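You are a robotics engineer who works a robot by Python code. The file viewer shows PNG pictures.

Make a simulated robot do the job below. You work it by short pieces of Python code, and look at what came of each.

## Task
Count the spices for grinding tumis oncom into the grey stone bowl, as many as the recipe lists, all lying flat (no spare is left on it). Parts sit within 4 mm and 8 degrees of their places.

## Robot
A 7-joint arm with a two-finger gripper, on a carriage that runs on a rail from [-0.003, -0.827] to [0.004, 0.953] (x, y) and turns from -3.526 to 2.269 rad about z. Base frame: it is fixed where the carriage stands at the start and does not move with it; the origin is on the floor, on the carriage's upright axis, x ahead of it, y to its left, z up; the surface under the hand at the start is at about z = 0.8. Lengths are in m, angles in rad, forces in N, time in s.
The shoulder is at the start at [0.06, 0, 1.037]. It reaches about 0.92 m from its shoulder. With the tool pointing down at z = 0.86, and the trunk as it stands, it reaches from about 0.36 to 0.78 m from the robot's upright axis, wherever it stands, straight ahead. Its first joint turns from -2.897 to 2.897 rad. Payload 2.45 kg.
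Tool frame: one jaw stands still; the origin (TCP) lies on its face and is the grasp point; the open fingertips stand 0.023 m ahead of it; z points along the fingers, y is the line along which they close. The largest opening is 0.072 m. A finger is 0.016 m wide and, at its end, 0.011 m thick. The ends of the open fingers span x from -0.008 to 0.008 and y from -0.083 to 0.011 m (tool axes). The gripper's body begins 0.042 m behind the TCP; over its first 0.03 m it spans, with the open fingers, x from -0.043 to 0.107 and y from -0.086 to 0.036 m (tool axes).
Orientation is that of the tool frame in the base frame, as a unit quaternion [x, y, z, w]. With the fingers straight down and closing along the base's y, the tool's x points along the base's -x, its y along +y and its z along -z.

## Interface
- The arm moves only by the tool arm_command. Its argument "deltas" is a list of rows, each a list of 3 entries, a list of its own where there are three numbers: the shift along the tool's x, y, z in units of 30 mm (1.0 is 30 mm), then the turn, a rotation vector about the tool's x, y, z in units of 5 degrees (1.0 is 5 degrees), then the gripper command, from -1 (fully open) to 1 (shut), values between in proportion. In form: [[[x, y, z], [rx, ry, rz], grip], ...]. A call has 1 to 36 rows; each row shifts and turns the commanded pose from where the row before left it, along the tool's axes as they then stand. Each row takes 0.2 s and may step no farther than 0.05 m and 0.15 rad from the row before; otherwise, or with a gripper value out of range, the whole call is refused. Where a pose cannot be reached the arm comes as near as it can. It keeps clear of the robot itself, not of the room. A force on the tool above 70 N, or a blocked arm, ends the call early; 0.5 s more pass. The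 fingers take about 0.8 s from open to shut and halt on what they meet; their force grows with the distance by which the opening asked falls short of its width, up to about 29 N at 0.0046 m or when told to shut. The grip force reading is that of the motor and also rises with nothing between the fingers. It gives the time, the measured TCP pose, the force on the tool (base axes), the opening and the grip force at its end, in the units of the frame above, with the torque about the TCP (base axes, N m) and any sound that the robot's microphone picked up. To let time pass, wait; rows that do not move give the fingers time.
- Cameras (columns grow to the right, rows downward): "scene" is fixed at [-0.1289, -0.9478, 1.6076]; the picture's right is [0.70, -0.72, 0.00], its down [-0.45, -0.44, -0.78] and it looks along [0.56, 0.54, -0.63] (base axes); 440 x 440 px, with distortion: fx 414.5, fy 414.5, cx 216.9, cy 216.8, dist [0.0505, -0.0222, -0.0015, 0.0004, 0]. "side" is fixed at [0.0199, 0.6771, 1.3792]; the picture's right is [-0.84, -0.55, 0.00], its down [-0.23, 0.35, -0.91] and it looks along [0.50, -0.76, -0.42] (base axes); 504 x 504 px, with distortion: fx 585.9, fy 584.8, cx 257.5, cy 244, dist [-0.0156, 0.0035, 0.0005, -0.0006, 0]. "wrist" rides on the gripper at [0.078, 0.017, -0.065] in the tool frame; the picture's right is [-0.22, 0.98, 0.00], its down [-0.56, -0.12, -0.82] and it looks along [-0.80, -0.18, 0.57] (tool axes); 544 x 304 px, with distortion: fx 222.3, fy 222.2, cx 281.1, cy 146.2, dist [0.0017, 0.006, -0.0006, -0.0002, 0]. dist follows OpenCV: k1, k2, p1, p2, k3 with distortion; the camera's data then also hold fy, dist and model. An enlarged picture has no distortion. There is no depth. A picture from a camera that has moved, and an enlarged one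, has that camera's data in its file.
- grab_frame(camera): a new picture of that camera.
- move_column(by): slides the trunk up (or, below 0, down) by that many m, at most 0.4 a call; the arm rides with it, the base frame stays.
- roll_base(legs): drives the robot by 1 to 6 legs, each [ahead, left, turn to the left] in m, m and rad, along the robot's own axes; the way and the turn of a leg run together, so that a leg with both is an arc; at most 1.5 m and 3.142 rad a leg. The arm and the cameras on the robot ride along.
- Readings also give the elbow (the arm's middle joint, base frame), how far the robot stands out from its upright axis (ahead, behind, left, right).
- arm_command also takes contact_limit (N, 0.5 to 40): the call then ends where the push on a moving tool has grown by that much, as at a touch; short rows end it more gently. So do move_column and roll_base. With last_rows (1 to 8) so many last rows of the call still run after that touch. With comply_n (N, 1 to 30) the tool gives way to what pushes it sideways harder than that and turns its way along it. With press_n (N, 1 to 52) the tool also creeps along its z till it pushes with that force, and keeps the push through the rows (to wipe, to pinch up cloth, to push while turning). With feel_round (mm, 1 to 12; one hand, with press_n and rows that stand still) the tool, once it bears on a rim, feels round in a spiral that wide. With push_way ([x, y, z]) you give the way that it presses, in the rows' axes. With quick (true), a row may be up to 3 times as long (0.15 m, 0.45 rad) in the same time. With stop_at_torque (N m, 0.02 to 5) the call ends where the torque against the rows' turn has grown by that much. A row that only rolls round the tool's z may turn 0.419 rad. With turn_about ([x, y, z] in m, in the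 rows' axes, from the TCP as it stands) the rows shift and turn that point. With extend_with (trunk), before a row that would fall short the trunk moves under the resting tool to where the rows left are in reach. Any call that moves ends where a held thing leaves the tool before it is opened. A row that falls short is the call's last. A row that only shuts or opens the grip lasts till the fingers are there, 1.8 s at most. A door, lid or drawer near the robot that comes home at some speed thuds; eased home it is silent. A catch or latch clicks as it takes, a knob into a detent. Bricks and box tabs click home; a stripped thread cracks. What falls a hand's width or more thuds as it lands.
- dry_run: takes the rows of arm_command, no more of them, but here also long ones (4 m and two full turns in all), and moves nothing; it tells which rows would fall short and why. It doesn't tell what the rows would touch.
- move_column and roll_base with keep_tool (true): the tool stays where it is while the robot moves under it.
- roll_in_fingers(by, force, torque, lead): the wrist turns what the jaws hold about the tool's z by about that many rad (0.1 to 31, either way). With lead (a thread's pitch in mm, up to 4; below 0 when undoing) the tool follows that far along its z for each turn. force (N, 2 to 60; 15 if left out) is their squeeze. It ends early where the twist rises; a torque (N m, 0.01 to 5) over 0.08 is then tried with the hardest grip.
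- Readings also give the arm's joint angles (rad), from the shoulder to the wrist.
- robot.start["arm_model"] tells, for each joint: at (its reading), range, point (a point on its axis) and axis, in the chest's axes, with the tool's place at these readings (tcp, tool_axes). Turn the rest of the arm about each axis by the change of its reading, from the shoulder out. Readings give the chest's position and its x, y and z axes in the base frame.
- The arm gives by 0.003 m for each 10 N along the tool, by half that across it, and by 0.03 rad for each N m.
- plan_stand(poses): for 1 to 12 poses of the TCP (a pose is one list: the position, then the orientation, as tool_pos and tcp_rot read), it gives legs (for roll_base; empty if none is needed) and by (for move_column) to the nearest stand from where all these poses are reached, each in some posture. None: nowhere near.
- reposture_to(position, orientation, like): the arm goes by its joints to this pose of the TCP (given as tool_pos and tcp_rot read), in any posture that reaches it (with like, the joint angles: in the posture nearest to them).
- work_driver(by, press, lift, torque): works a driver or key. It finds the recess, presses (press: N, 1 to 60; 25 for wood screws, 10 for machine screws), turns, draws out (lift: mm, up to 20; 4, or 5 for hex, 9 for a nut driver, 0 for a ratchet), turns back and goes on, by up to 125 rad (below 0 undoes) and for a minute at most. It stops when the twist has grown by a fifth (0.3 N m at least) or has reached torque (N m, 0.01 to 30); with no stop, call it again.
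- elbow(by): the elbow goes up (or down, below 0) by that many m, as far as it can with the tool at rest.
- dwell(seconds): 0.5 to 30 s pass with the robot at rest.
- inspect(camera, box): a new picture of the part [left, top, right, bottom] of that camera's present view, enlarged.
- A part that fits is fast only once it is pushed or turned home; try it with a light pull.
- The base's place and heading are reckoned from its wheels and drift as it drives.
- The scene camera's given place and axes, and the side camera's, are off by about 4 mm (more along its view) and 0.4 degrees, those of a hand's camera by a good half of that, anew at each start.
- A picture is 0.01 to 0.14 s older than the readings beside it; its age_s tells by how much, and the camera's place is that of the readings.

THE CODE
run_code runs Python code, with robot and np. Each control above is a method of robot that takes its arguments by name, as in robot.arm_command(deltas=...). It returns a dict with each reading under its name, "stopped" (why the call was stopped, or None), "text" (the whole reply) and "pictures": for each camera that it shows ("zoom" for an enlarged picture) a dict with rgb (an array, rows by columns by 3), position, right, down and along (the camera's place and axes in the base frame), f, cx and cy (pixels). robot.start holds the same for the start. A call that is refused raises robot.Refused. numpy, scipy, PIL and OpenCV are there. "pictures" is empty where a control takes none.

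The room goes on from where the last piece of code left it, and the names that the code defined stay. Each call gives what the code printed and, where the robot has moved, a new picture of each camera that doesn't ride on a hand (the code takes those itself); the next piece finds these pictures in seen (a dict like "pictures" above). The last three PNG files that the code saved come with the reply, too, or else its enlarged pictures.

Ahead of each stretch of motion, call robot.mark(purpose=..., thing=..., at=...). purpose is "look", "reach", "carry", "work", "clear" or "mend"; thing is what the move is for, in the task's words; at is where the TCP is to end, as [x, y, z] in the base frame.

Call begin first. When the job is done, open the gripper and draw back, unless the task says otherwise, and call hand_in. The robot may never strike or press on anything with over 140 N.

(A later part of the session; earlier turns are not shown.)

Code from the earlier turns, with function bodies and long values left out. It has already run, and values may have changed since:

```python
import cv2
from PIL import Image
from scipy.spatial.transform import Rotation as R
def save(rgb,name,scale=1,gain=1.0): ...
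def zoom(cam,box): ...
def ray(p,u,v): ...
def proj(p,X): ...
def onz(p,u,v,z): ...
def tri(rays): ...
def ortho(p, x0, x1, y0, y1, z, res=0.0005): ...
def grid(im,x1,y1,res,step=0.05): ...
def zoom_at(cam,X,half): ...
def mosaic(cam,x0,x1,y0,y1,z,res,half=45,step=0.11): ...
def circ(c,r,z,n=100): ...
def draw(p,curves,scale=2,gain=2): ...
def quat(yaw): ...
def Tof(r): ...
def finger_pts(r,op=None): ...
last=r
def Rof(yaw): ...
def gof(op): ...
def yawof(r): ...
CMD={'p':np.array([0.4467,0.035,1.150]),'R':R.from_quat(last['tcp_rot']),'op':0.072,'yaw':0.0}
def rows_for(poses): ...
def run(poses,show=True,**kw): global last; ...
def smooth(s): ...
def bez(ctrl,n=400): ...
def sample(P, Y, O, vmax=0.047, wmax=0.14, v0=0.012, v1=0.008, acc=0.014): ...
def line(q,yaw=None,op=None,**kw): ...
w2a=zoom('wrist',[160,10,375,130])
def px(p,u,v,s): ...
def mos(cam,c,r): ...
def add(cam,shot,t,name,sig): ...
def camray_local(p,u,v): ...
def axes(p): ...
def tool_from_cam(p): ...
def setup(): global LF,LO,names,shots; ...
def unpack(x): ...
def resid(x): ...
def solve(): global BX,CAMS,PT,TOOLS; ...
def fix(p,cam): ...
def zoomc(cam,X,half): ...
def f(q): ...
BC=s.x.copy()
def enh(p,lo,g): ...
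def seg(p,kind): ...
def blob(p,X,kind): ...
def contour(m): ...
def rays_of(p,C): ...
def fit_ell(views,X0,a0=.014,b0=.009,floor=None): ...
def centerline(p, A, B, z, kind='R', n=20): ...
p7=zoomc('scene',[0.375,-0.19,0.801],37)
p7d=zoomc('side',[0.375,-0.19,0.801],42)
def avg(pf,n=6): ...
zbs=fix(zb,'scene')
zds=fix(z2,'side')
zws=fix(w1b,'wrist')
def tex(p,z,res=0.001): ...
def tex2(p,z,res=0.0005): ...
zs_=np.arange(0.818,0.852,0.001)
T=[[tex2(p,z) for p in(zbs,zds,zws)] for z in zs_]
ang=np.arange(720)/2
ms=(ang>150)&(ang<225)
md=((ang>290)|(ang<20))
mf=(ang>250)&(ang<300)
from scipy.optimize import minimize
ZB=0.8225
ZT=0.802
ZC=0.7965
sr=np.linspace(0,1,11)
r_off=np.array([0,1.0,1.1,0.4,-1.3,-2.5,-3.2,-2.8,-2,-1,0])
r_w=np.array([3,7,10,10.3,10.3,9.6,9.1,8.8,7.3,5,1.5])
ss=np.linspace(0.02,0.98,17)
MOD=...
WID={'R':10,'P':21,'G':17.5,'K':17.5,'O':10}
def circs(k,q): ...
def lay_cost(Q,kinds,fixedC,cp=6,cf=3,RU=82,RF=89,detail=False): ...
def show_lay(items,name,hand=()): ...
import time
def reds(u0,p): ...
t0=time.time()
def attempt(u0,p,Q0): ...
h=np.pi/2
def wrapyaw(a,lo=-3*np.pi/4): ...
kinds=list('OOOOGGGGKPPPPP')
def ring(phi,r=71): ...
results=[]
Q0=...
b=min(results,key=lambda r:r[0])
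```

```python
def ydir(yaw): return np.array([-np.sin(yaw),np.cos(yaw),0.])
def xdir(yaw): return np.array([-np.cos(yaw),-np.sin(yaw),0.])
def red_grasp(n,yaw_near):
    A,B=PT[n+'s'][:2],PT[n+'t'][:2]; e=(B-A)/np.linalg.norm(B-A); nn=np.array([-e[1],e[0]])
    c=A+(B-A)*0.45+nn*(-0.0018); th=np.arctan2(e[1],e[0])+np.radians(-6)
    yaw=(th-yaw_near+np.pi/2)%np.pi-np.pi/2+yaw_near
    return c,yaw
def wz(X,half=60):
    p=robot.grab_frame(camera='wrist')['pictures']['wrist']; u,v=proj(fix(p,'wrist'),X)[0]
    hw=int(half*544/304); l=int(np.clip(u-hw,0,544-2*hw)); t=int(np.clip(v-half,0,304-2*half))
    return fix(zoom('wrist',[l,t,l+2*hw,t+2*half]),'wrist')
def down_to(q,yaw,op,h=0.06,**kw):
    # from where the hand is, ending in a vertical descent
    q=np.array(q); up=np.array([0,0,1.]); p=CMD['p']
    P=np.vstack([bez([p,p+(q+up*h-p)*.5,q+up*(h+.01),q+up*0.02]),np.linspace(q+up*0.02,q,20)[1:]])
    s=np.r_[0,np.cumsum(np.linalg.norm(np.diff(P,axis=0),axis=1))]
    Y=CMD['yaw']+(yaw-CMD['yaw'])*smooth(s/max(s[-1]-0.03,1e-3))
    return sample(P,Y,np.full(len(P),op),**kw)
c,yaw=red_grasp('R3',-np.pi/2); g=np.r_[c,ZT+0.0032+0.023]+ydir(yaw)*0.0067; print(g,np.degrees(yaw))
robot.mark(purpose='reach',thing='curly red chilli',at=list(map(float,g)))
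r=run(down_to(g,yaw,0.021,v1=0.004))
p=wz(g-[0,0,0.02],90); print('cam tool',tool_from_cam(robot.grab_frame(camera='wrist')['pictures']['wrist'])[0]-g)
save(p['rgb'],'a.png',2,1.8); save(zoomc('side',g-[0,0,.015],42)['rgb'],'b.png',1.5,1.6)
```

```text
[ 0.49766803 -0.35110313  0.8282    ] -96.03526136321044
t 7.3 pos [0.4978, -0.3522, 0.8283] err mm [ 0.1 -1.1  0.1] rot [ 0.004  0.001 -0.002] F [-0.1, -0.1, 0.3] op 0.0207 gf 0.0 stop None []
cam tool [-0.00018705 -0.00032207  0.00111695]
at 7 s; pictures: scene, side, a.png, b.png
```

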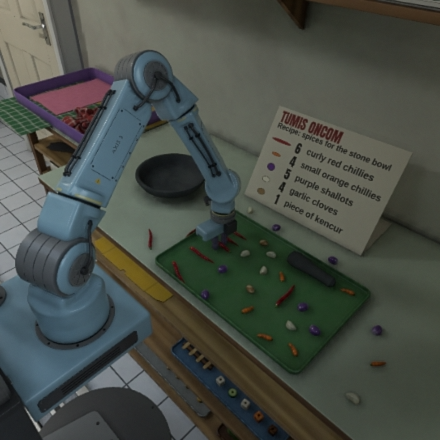

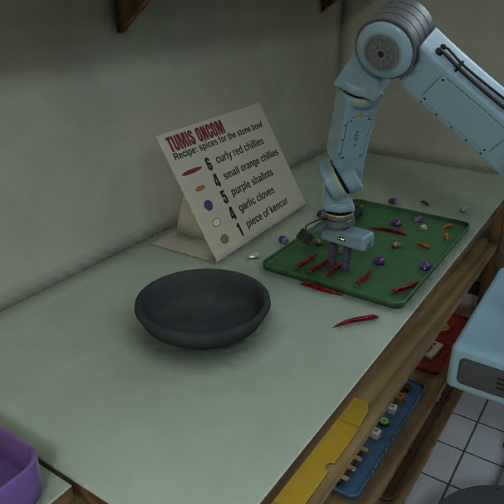

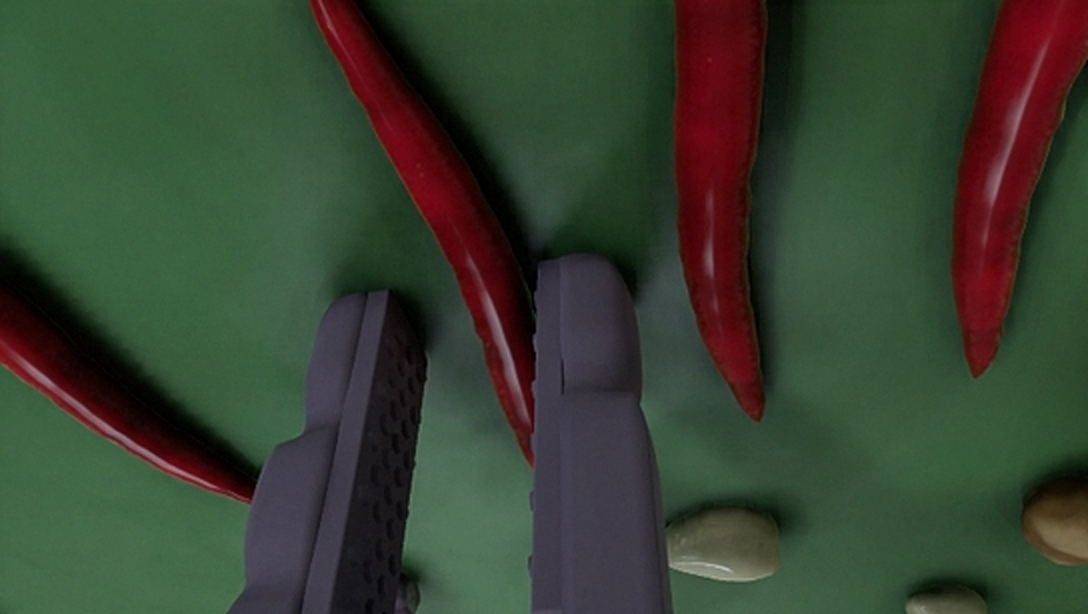

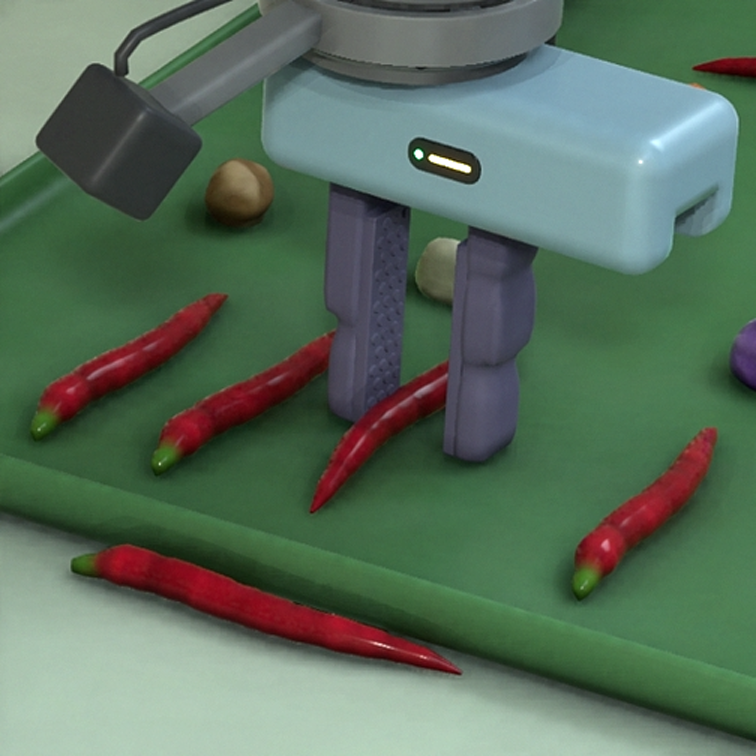

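```python
def bowl_h(r):  # top surface of the bowl
    return np.interp(r,[0,0.086,0.096,0.106,0.122,0.1225],[ZB,ZB,0.838,0.858,0.858,0.0],right=0.0)
def arc(q,yaw,op,held=0.0,op0=None,v0=0.010,v1=0.005,lift0=0.012,lift1=0.015,zmin=None):
    p=CMD['p'].copy(); q=np.array(q,float); up=np.array([0,0,1.]); d=(q-p)*[1,1,0]
    a=p+up*lift0; b=q+up*lift1
    for H in np.arange(zmin or 0.90,1.1,0.005):
        A=np.r_[p[:2],max(H,a[2])];B=np.r_[q[:2],max(H,b[2])]
        P=np.vstack([np.linspace(p,a,10)[:-1],bez([a,a*.4+A*.6,A+d*.12,B-d*.12,b*.2+B*.8,b],300),np.linspace(b,q,10)[1:]])
        hs=np.linalg.norm((P-p)[:,:2],axis=1)/max(np.linalg.norm(d),1e-6)
        Y=CMD['yaw']+(yaw-CMD['yaw'])*(0.6*np.clip(hs,0,1)+0.4*smooth(hs))
        ok=True
        far=(np.linalg.norm((P-p)[:,:2],axis=1)>0.012)&(np.linalg.norm((P-q)[:,:2],axis=1)>0.012)
        X=np.c_[-np.cos(Y),-np.sin(Y)];Yd=np.c_[-np.sin(Y),np.cos(Y)]
        for lx,ly in((max(held,.008),-.005),(-max(held,.008),-.005),(0,.012),(0,-.04),(0,-.015)):
            Z=P[:,:2]+X*lx+Yd*ly; rb=np.linalg.norm(Z-BC[:2],axis=1); tip=P[:,2]-0.023-(0.006 if held else 0)
            need=np.maximum(np.where(rb>0.09,bowl_h(rb)+0.016,ZB+0.026),0.828)
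            if (tip[far]<need[far]).any(): ok=False
        if ok: break
    s=np.r_[0,np.cumsum(np.linalg.norm(np.diff(P,axis=0),axis=1))]
    O=np.where(hs>0.35,op,CMD['op'])
    ps=sample(P,Y,O,v0=v0,v1=v1)
    # the opening changes in one step
    ps=[(a_,b_,(op if abs(c_-op)<abs(c_-CMD['op']) else CMD['op'])) for a_,b_,c_ in ps]
    return ps
def hold(op,n=1): return [(CMD['p'].copy(),CMD['yaw'],op)]*n
def bowl_xy(u,v): return BC[:2]+np.array([u,v])/1000
robot.mark(purpose='reach',thing='curly red chilli',at=list(map(float,g)))
r=run(hold(0.0068))
p=wz(g-[0,0,0.02],90); save(p['rgb'],'a.png',2,1.8)
```

```text
t 8.2 pos [0.4967, -0.3525, 0.8286] err mm [-1.  -1.4  0.4] rot [ 0.004  0.001 -0.002] F [-0.1, 0.2, 0.4] op 0.008 gf 16.1 stop None []
at 8 s; pictures: scene, side, a.png
```

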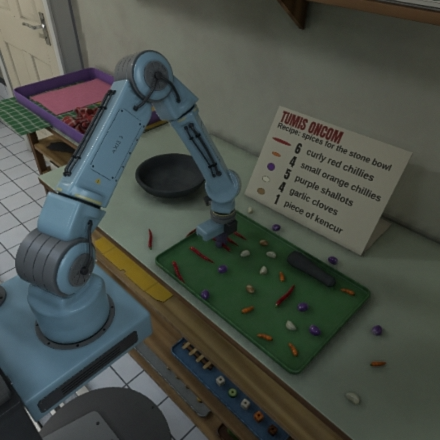

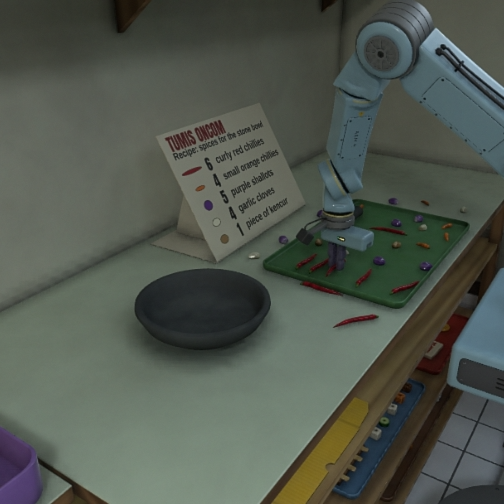

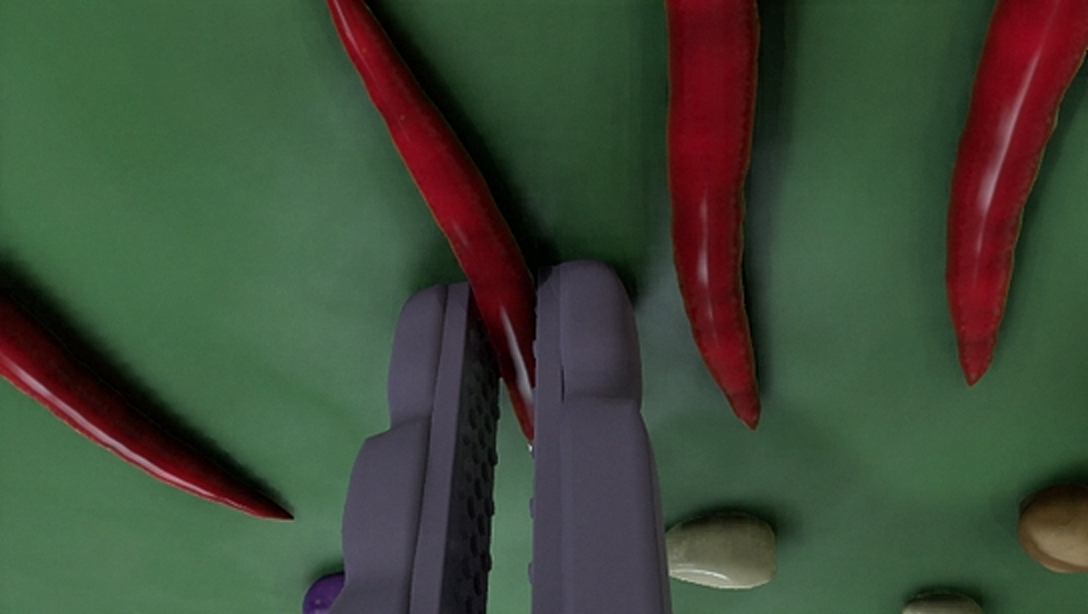

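```python
def red_place(u,v,th_deg,yaw_near=-np.pi/2):
    th=np.radians(th_deg); e=np.array([np.cos(th),np.sin(th)]); nn=np.array([-e[1],e[0]])
    c=bowl_xy(u,v)-e*0.00475-nn*0.0018; yaw=(th+np.radians(-6)-yaw_near+np.pi/2)%np.pi-np.pi/2+yaw_near
    return np.r_[c,ZB+0.0032+0.023]+ydir(yaw)*0.0045,yaw
q,yaw=red_place(35,0,90)
robot.mark(purpose='carry',thing='curly red chilli',at=list(map(float,q)))
ps=arc(q+[0,0,0.006],yaw,CMD['op'],held=0.055); print(len(ps),[round(p[0][2],3) for p in ps])
r=run(ps)
save(zoomc('side',q-[0,0,.015],60)['rgb'],'b.png',1.7,1.8)
p=fix(robot.grab_frame(camera='wrist')['pictures']['wrist'],'wrist'); save(p['rgb'],'a.png',2,1.8)
```

```text
12 [np.float64(0.844), np.float64(0.87), np.float64(0.889), np.float64(0.9), np.float64(0.906), np.float64(0.91), np.float64(0.91), np.float64(0.909), np.float64(0.903), np.float64(0.888), np.float64(0.866), np.float64(0.855)]
t 11.1 pos [0.6354, -0.0279, 0.8555] err mm [ 0.3 -1.8  0.8] rot [ 0.004  0.001 -0.003] F [-0.5, -0.9, -0.6] op 0.008 gf 15.8 stop None []
at 11 s; pictures: scene, side, b.png, a.png
```

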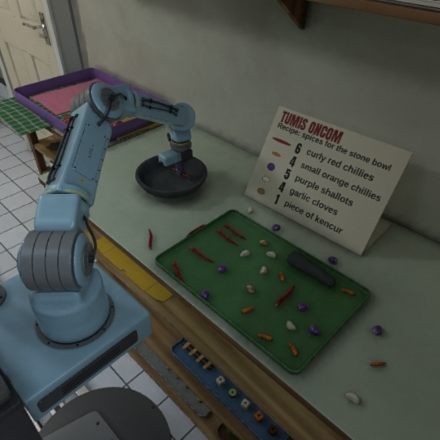

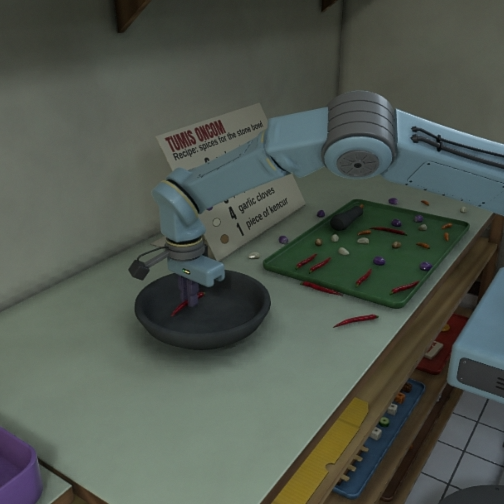

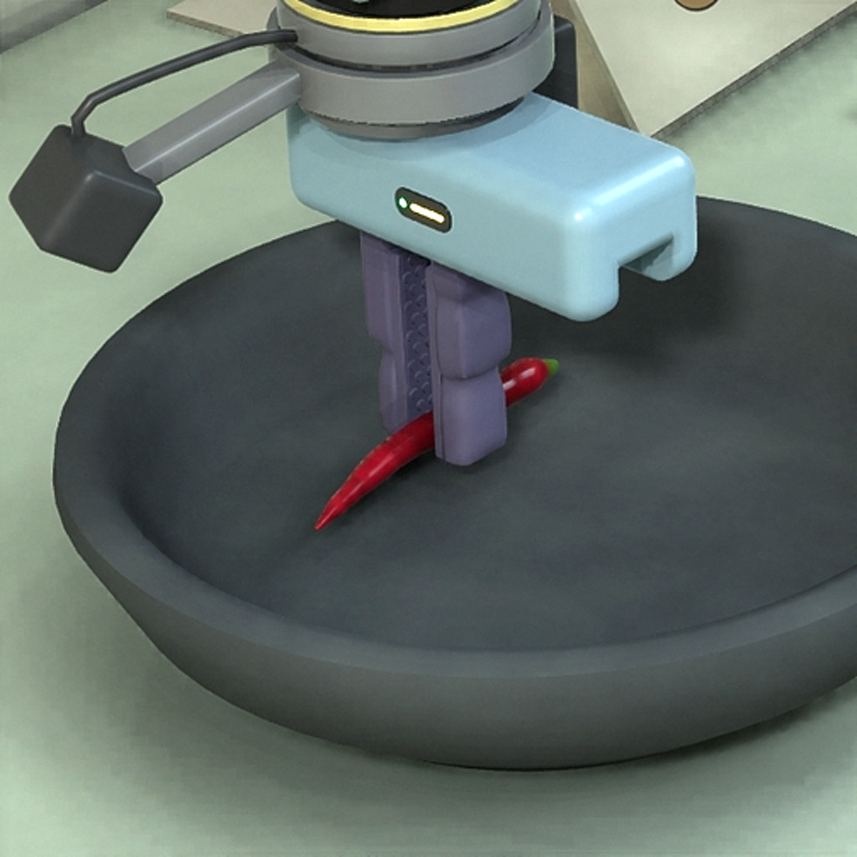

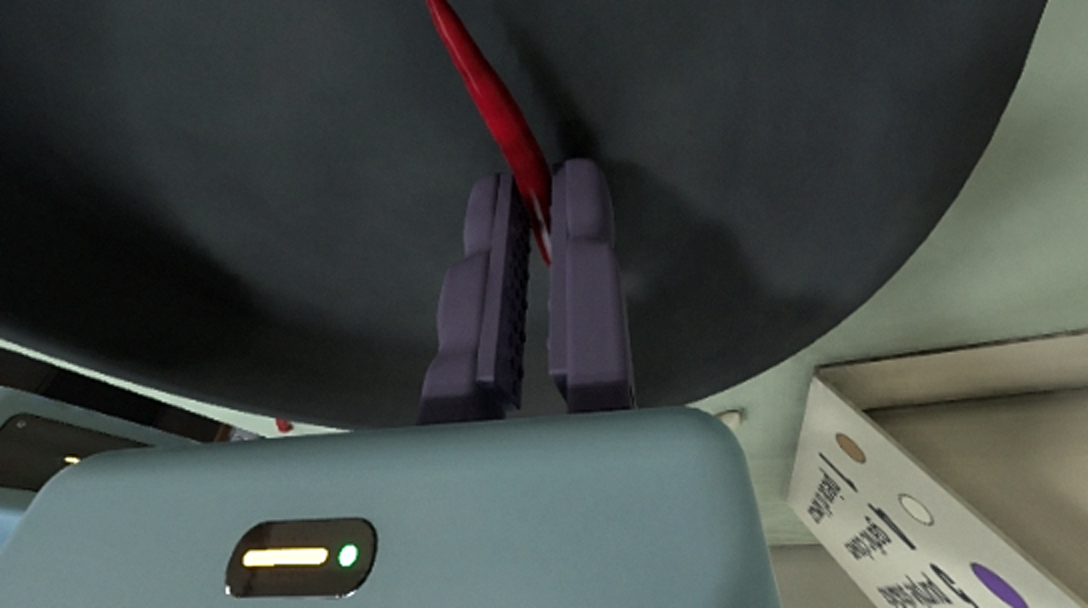

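```python
def meas(n=3):
    # mean of the reading and the hand camera's pose
    p=robot.grab_frame(camera='wrist')['pictures']['wrist']; t,Rt=tool_from_cam(p)
    return (t+np.array(last['tool_pos']))/2
z0=CMD['p'].copy()
r=run([(z0-[0,0,d],CMD['yaw'],CMD['op']) for d in(0.003,0.005,0.0065,0.0075)],contact_limit=2.0); print(r['text']); print(meas(),q)
save(zoomc('side',q-[0,0,.015],42)['rgb'],'b.png',1.7,1.8)
```

```text
t 12.2 pos [0.6365, -0.0276, 0.8467] err mm [ 1.4 -1.5 -0.5] rot [ 0.004  0.001 -0.003] F [0.5, 0.6, -0.4] op 0.008 gf 16.1 stop None []
time_s: 12.2
tool_pos: [0.6365, -0.0276, 0.8467]
tcp_rot: [0.744, 0.668, 0.001, -0.002]
contact_force: [0.5, 0.6, -0.4]
moment: [0.03, 0.03, 0.03]
opening: 0.008
grip_force: 16.1
joint angles: [-0.799, 1.162, -0.684, 1.189, 0.412, 1.215, 1.388]
elbow: [0.3438, -0.0665, 1.1697]
joints allow a turn about the tool's z of: [2.443, -5.236]
trunk travel left (down, up): [-0.52, 0.07]
robot x, y, heading: [0.0016, -0.3283, 0.001]
stands out: [0.691, 0.228, 1.491, 0.71]
chest position: [-0.0013, -0.3273, 1.037]
chest axes: [[1.0, 0.0, 0.0], [0.0, 1.0, 0.0], [0.0, 0.0, 1.0]]
[ 0.63644881 -0.02818756  0.8473457 ] [ 0.63511539 -0.02613528  0.8487    ]
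at 12 s; pictures: scene, side, b.png
```

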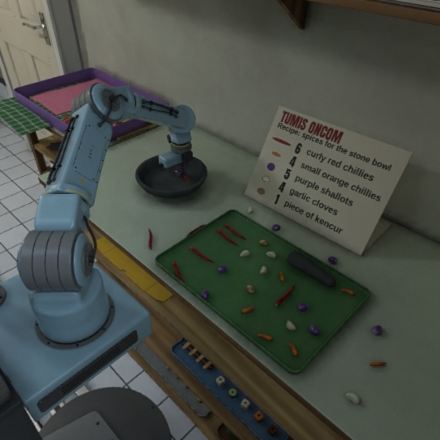

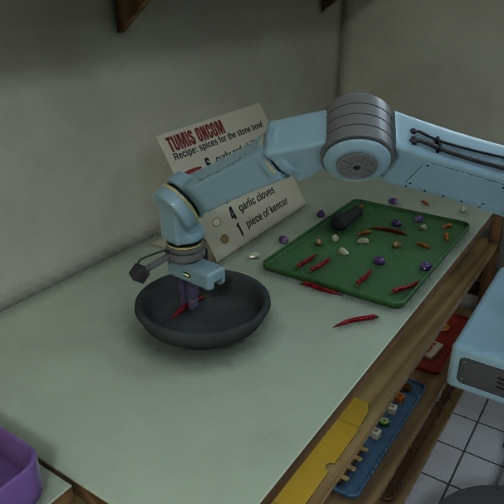

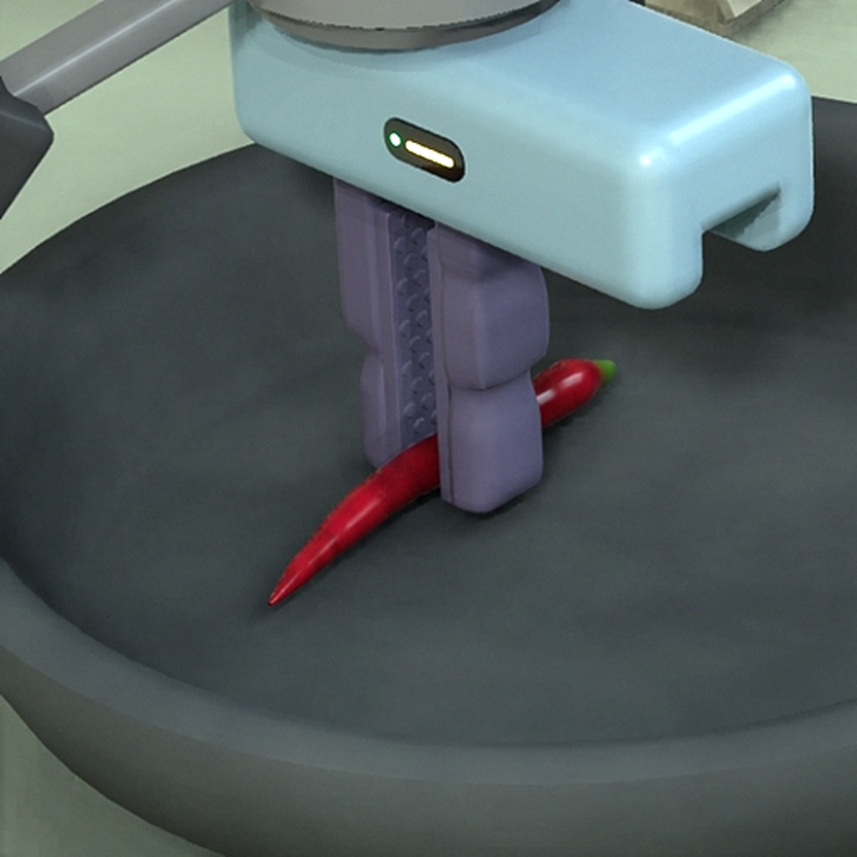

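```python
def sync(k=0.5):
    p=robot.grab_frame(camera='wrist')['pictures']['wrist']; t,Rt=tool_from_cam(p)
    e=(t+np.array(last['tool_pos']))/2-CMD['p']
    er=((Rt*CMD['R'].inv()).as_rotvec()*2+(R.from_quat(last['tcp_rot'])*CMD['R'].inv()).as_rotvec())/3
    CMD['p']=CMD['p']+k*e; CMD['R']=R.from_rotvec(k*er)*CMD['R']
    return e,er
wb=fix(robot.grab_frame(camera='wrist')['pictures']['wrist'],'wrist'); sb=zoomc('side',q-[0,0,.015],42)
robot.mark(purpose='clear',thing='curly red chilli',at=list(map(float,CMD['p'])))
r=run(hold(0.021))
wa=fix(robot.grab_frame(camera='wrist')['pictures']['wrist'],'wrist'); sa=zoomc('side',q-[0,0,.015],42)
save(np.hstack([sb['rgb'],sa['rgb']]),'a.png',1.5,1.8)
print(sync(0.8))
c,yaw=red_grasp('R7',np.radians(-110)); g=np.r_[c,ZC+0.003+0.023]+ydir(yaw)*0.0067; print(g,np.degrees(yaw))
ps=arc(g,yaw,0.021,v1=0.004); print(robot.dry_run(deltas=rows_for(ps))['text'])
```

```text
t 12.7 pos [0.6365, -0.0276, 0.8466] err mm [ 1.4 -1.5 -0.6] rot [ 0.004  0.001 -0.003] F [-0.4, 0.0, 0.0] op 0.0211 gf 0.1 stop None []
(array([ 0.00133407, -0.00205071,  0.00004364]), array([ 0.0045056 ,  0.00131216, -0.00157936]))
[ 0.37313314 -0.19164436  0.8225    ] -131.22664464836643
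every row is in reach
at 13 s; pictures: scene, side, a.png
```

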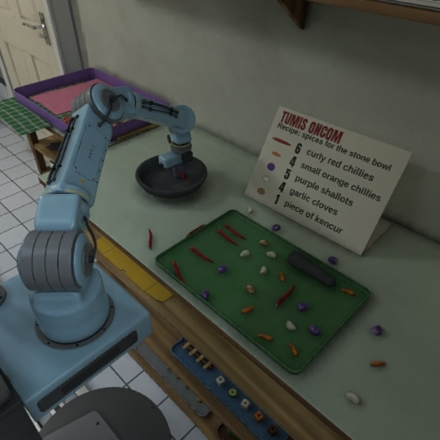

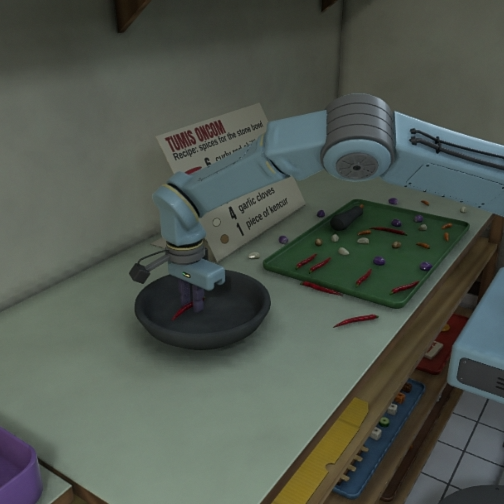

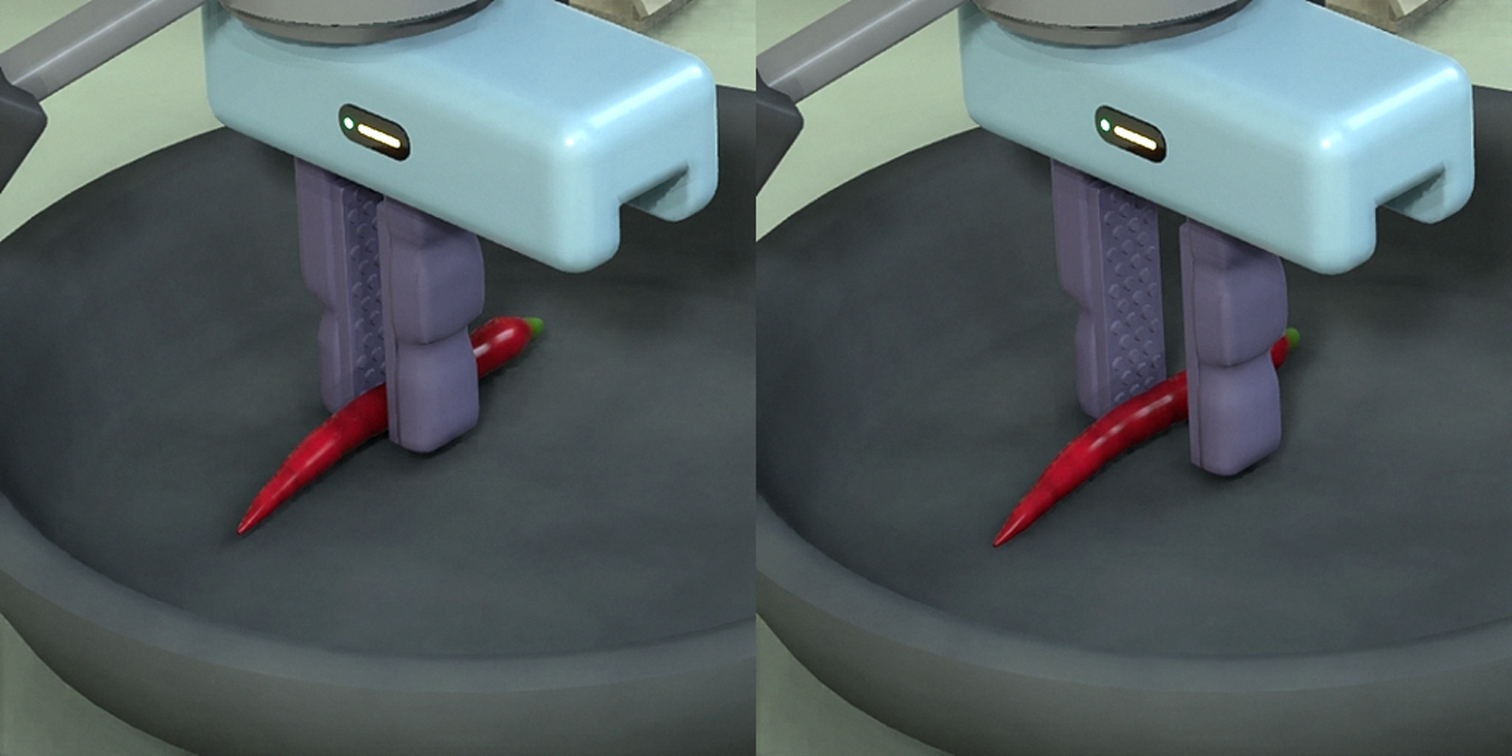

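```python
def leave(q,yaw,op,side=0.0012,**kw):
    # ease the fixed finger off the piece while lifting, then on to q
    p0=CMD['p'].copy(); first=(p0+ydir(CMD['yaw'])*side+[0,0,0.002],CMD['yaw'],CMD['op'])
    CMD['p']=first[0]; ps=arc(q,yaw,op,**kw); CMD['p']=p0
    return [first]+ps
def views(X,name='a.png',half=90):
    p=wz(np.array(X),half); s=zoomc('side',X,42); c=zoomc('scene',X,37)
    A=np.clip(p['rgb']*1.8,0,255).astype(np.uint8); A=cv2.resize(A,(902,504),interpolation=cv2.INTER_CUBIC)
    B=np.clip(s['rgb']*1.7,0,255).astype(np.uint8); C=cv2.resize(np.clip(c['rgb']*2.0,0,255).astype(np.uint8),(504,504))
    save(np.hstack([A[:,150:750],B,C]),name)
    return p,s,c
robot.mark(purpose='reach',thing='curly red chilli',at=list(map(float,g)))
r=run(leave(g,yaw,0.021,v1=0.004)); print(sync())
_=views(g-[0,0,.02])
def bowl_top(name='b.png',z=0.829,cams=('side','scene'),extra=None):
    out=[];pp=[]
    for cam in cams:
        p=zoomc(cam,[BC[0],BC[1],0.83],58 if cam=='side' else 37); pp.append(p)
        im,m=ortho(p,BC[0]-.1,BC[0]+.1,BC[1]-.1,BC[1]+.1,z,0.00025); im=np.clip(im[:800,:800]*2.0,0,255).astype(np.uint8).copy()
        for k in range(-80,81,20):
            for j in range(-80,81,20): cv2.circle(im,(400-4*j,400-4*k),2 if (k or j) else 4,(255,255,0),-1)
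        cv2.circle(im,(400,400),88*4,(0,200,255),1)
        if extra:
            for k_,q_ in extra:
                for c in circs(k_,q_): cv2.circle(im,(int(400-4*c[1]),int(400-4*c[0])),int(4*c[2]),(0,255,0),1)
        out.append(im)
    save(np.hstack(out),name); return pp
_=bowl_top()
```

```text
t 15.5 pos [0.3712, -0.1908, 0.8241] err mm [-1.9  0.8  1.6] rot [-0.001 -0.003 -0.004] F [-0.5, -0.1, 2.2] op 0.0206 gf 0.1 stop None []
(array([-0.00119914,  0.00038784,  0.00125056]), array([-0.00162713, -0.0018257 , -0.00381457]))
at 16 s; pictures: scene, side, a.png, b.png
```

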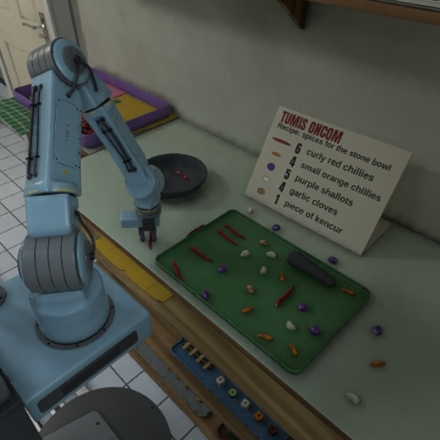

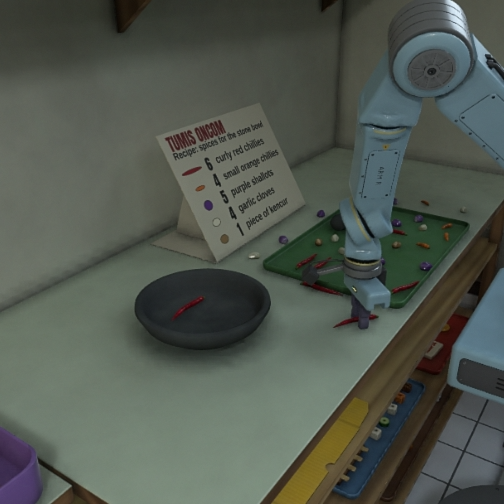

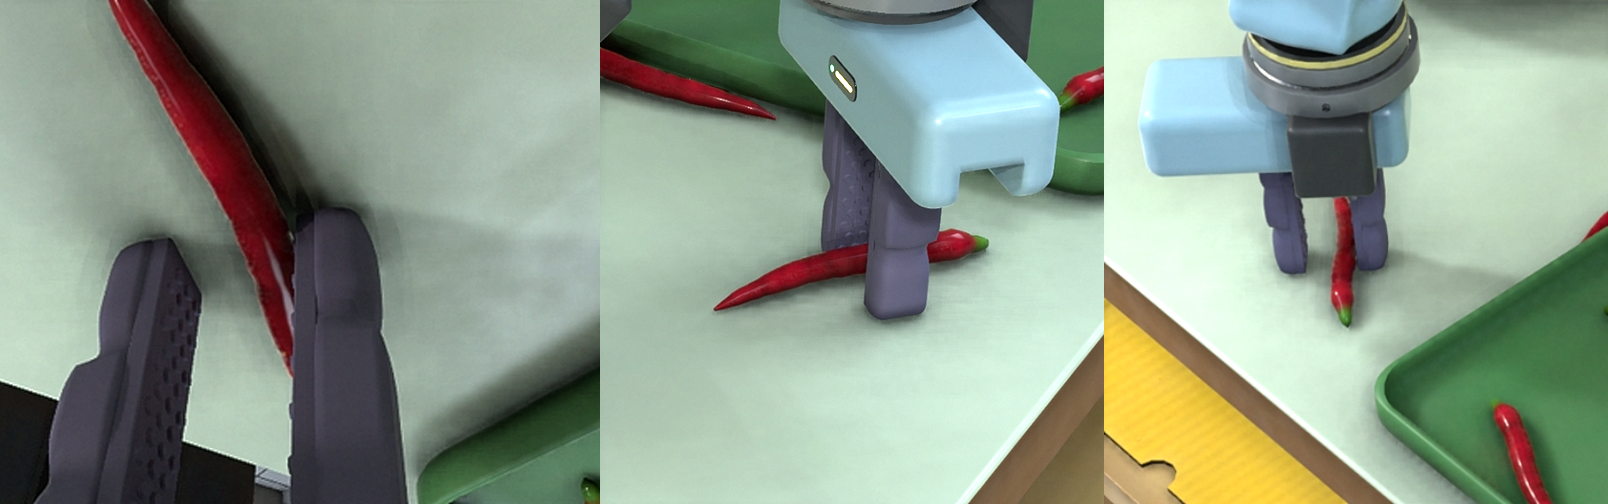

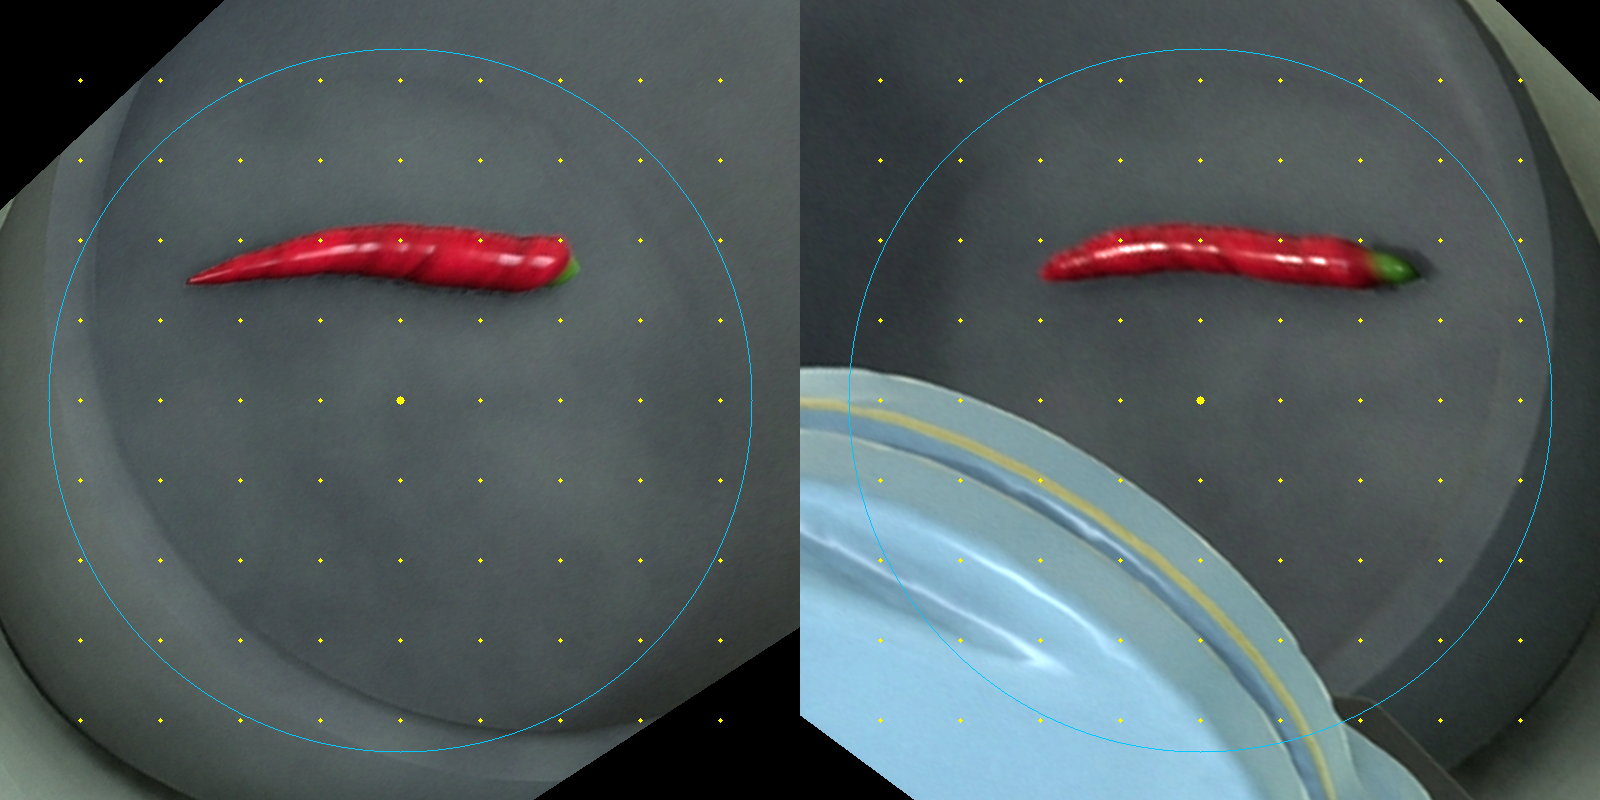

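```python
s=zoomc('side',[0.375,-0.19,0.801],42); c_=zoomc('scene',[0.375,-0.19,0.801],37)
A=cv2.addWeighted(s['rgb'],.5,p7d['rgb'],.5,0); B=cv2.addWeighted(c_['rgb'],.5,p7['rgb'],.5,0)
save(np.hstack([A[100:400,80:420],B[70:370,100:340],c_['rgb'][70:370,100:340]]),'a.png',2,1.8)
p=wz(g-[0,0,.02],35); save(p['rgb'],'b.png',2,1.8)
r=robot.dwell(seconds=0.5); print(r['contact_force'],r['moment'],r['tool_pos'])
```

```text
[-0.8, -0.7, 2.8] [0.0, 0.01, 0.06] [0.3712, -0.1907, 0.824]
at 16 s; pictures: scene, side, a.png, b.png
```

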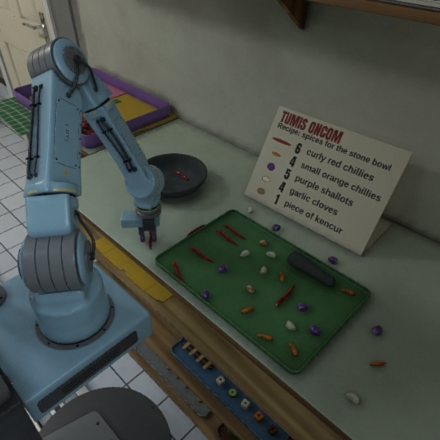

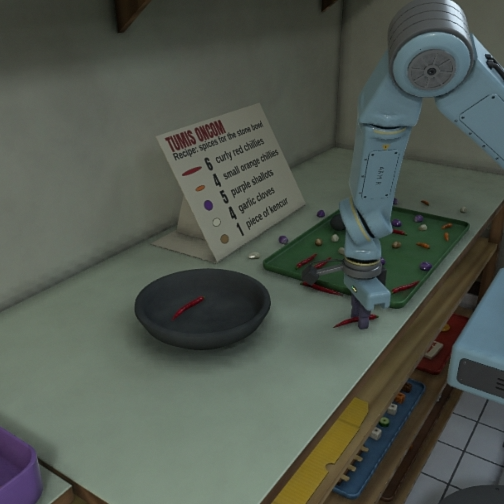

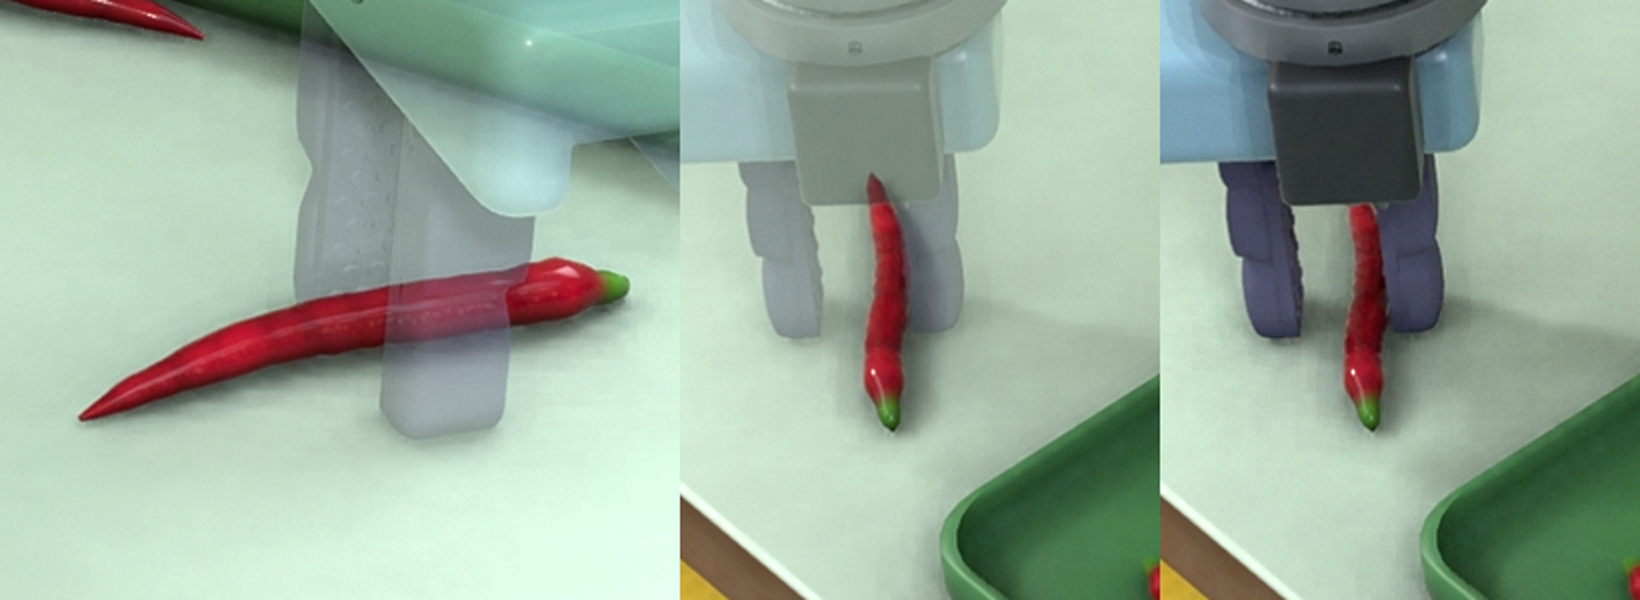

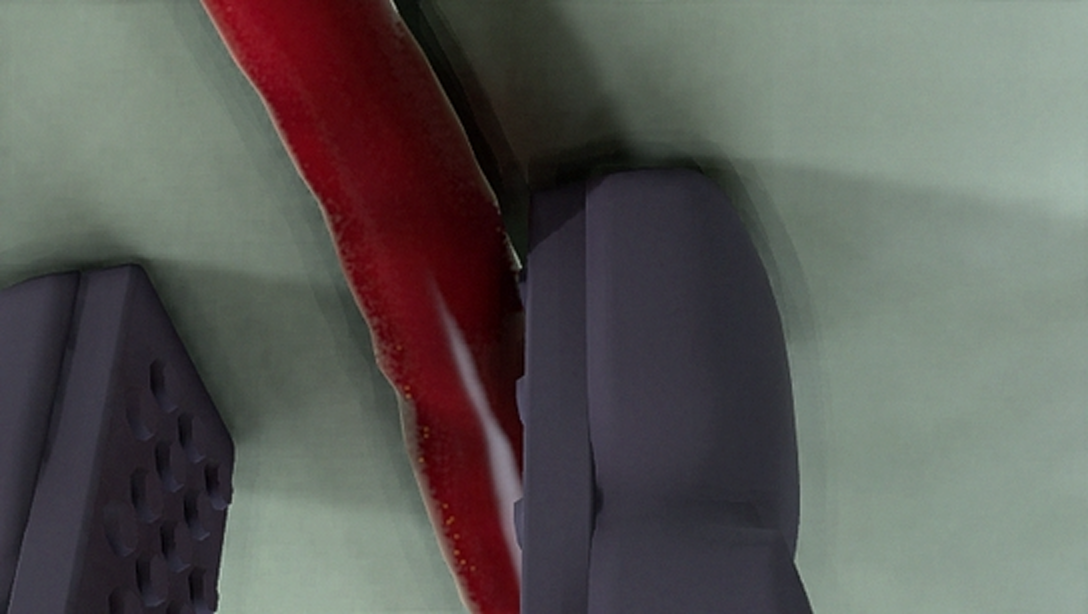

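```python
def tips_model(r=None):
    p=robot.grab_frame(camera='wrist')['pictures']['wrist']; t,Rt=tool_from_cam(p); t=(t+np.array(last['tool_pos']))/2; op=last['opening']
    P=[[x,y,0.023] for x in(-.0076,.0076) for y in(0.0007,-op-0.0007)]
    return t+Rt.apply(P)
F=tips_model()
A=draw(s,[(F,(255,255,0))],3,1.8);B=draw(c_,[(F,(255,255,0))],3,2.2)
save(np.hstack([A[500:1100,500:1100],B[400:1000,380:980]]),'a.png',1.3)
w3=fix(robot.grab_frame(camera='wrist')['pictures']['wrist'],'wrist'); save(draw(w3,[(np.array([PT[k] for k in PT]),(255,255,0))],2,1.7),'b.png')
```

```text
at 16 s; pictures: a.png, b.png
```

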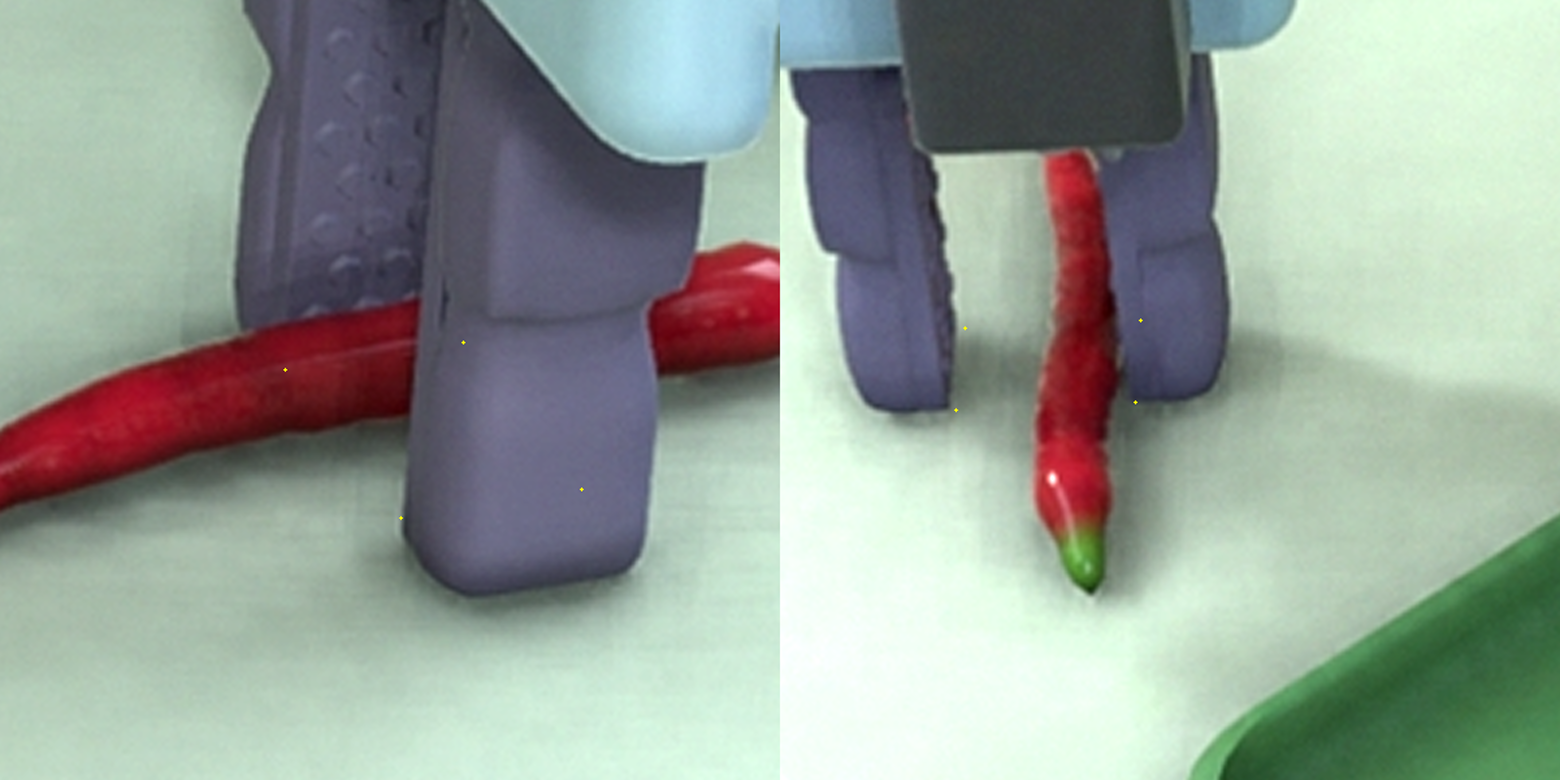

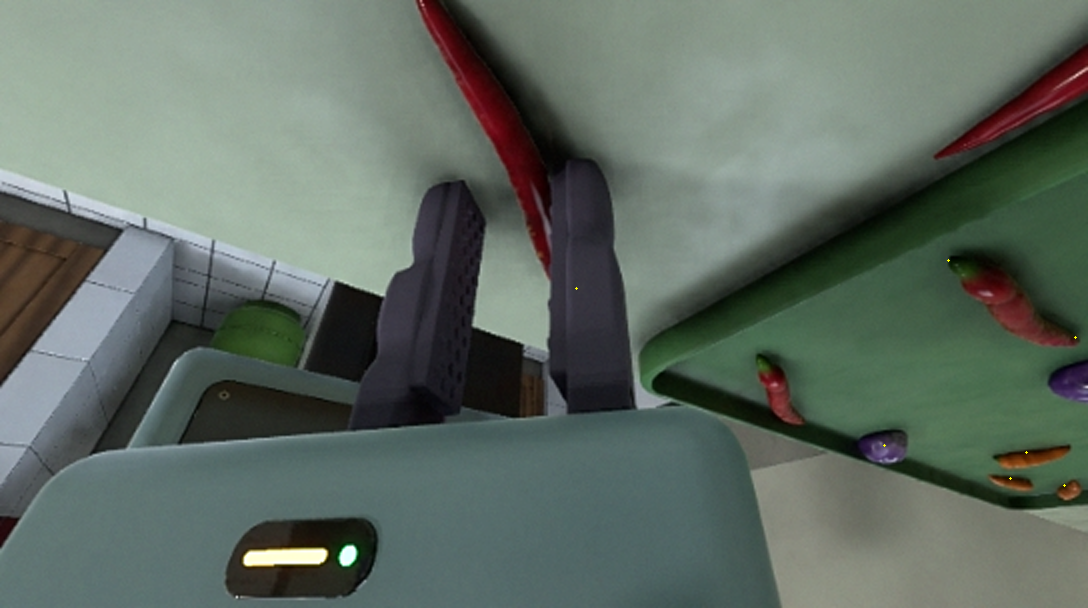

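```python
def sweep(pics,x0,x1,y0,y1,zr):
    out=[]
    for z in zr:
        T=[]
        for p in pics:
            q=dict(p); q['rgb']=cv2.GaussianBlur(p['rgb'].astype(np.float32),(0,0),1.0)
            im,m=ortho(q,x0,x1,y0,y1,z,0.001); g_=np.log(np.maximum(im.mean(2),1))
            T.append((cv2.GaussianBlur(g_,(0,0),1.2)-cv2.GaussianBlur(g_,(0,0),5))[6:-6,6:-6].ravel())
        out.append(np.corrcoef(T[0],T[1])[0,1])
    k=int(np.argmax(out)); return zr[k].round(4),round(out[k],2)
zr=np.arange(0.794,0.812,0.0005)
for nm,(x0,x1,y0,y1) in dict(tray1=(0.445,0.51,-0.40,-0.29),tray2=(0.58,0.62,-0.41,-0.29),tray3=(0.50,0.56,-0.72,-0.62),tray4=(0.36,0.405,-0.53,-0.42),ctr1=(0.34,0.45,0.0,0.1),ctr2=(0.45,0.6,0.15,0.25),ctr3=(0.58,0.68,-0.9,-0.8)).items():
    X=[(x0+x1)/2,(y0+y1)/2,0.803]
    print(nm,sweep([zoomc('side',X,50),zoomc('scene',X,40)],x0,x1,y0,y1,zr))
print(sweep([fix(w2a,'wrist'),zoomc('scene',[.6,-.35,.8],40)],0.575,0.60,-0.41,-0.30,zr))
```

```text
tray1 (np.float64(0.801), np.float64(0.14))
tray2 (np.float64(0.8045), np.float64(0.68))
tray3 (np.float64(0.797), np.float64(0.17))
tray4 (np.float64(0.8045), np.float64(0.68))
ctr1 (np.float64(0.8), np.float64(0.26))
ctr2 (np.float64(0.796), np.float64(0.04))
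ctr3 (np.float64(0.811), np.float64(0.02))
(np.float64(0.809), np.float64(0.08))
at 16 s; pictures: 202_zoom.png, 203_zoom.png, 204_zoom.png
```

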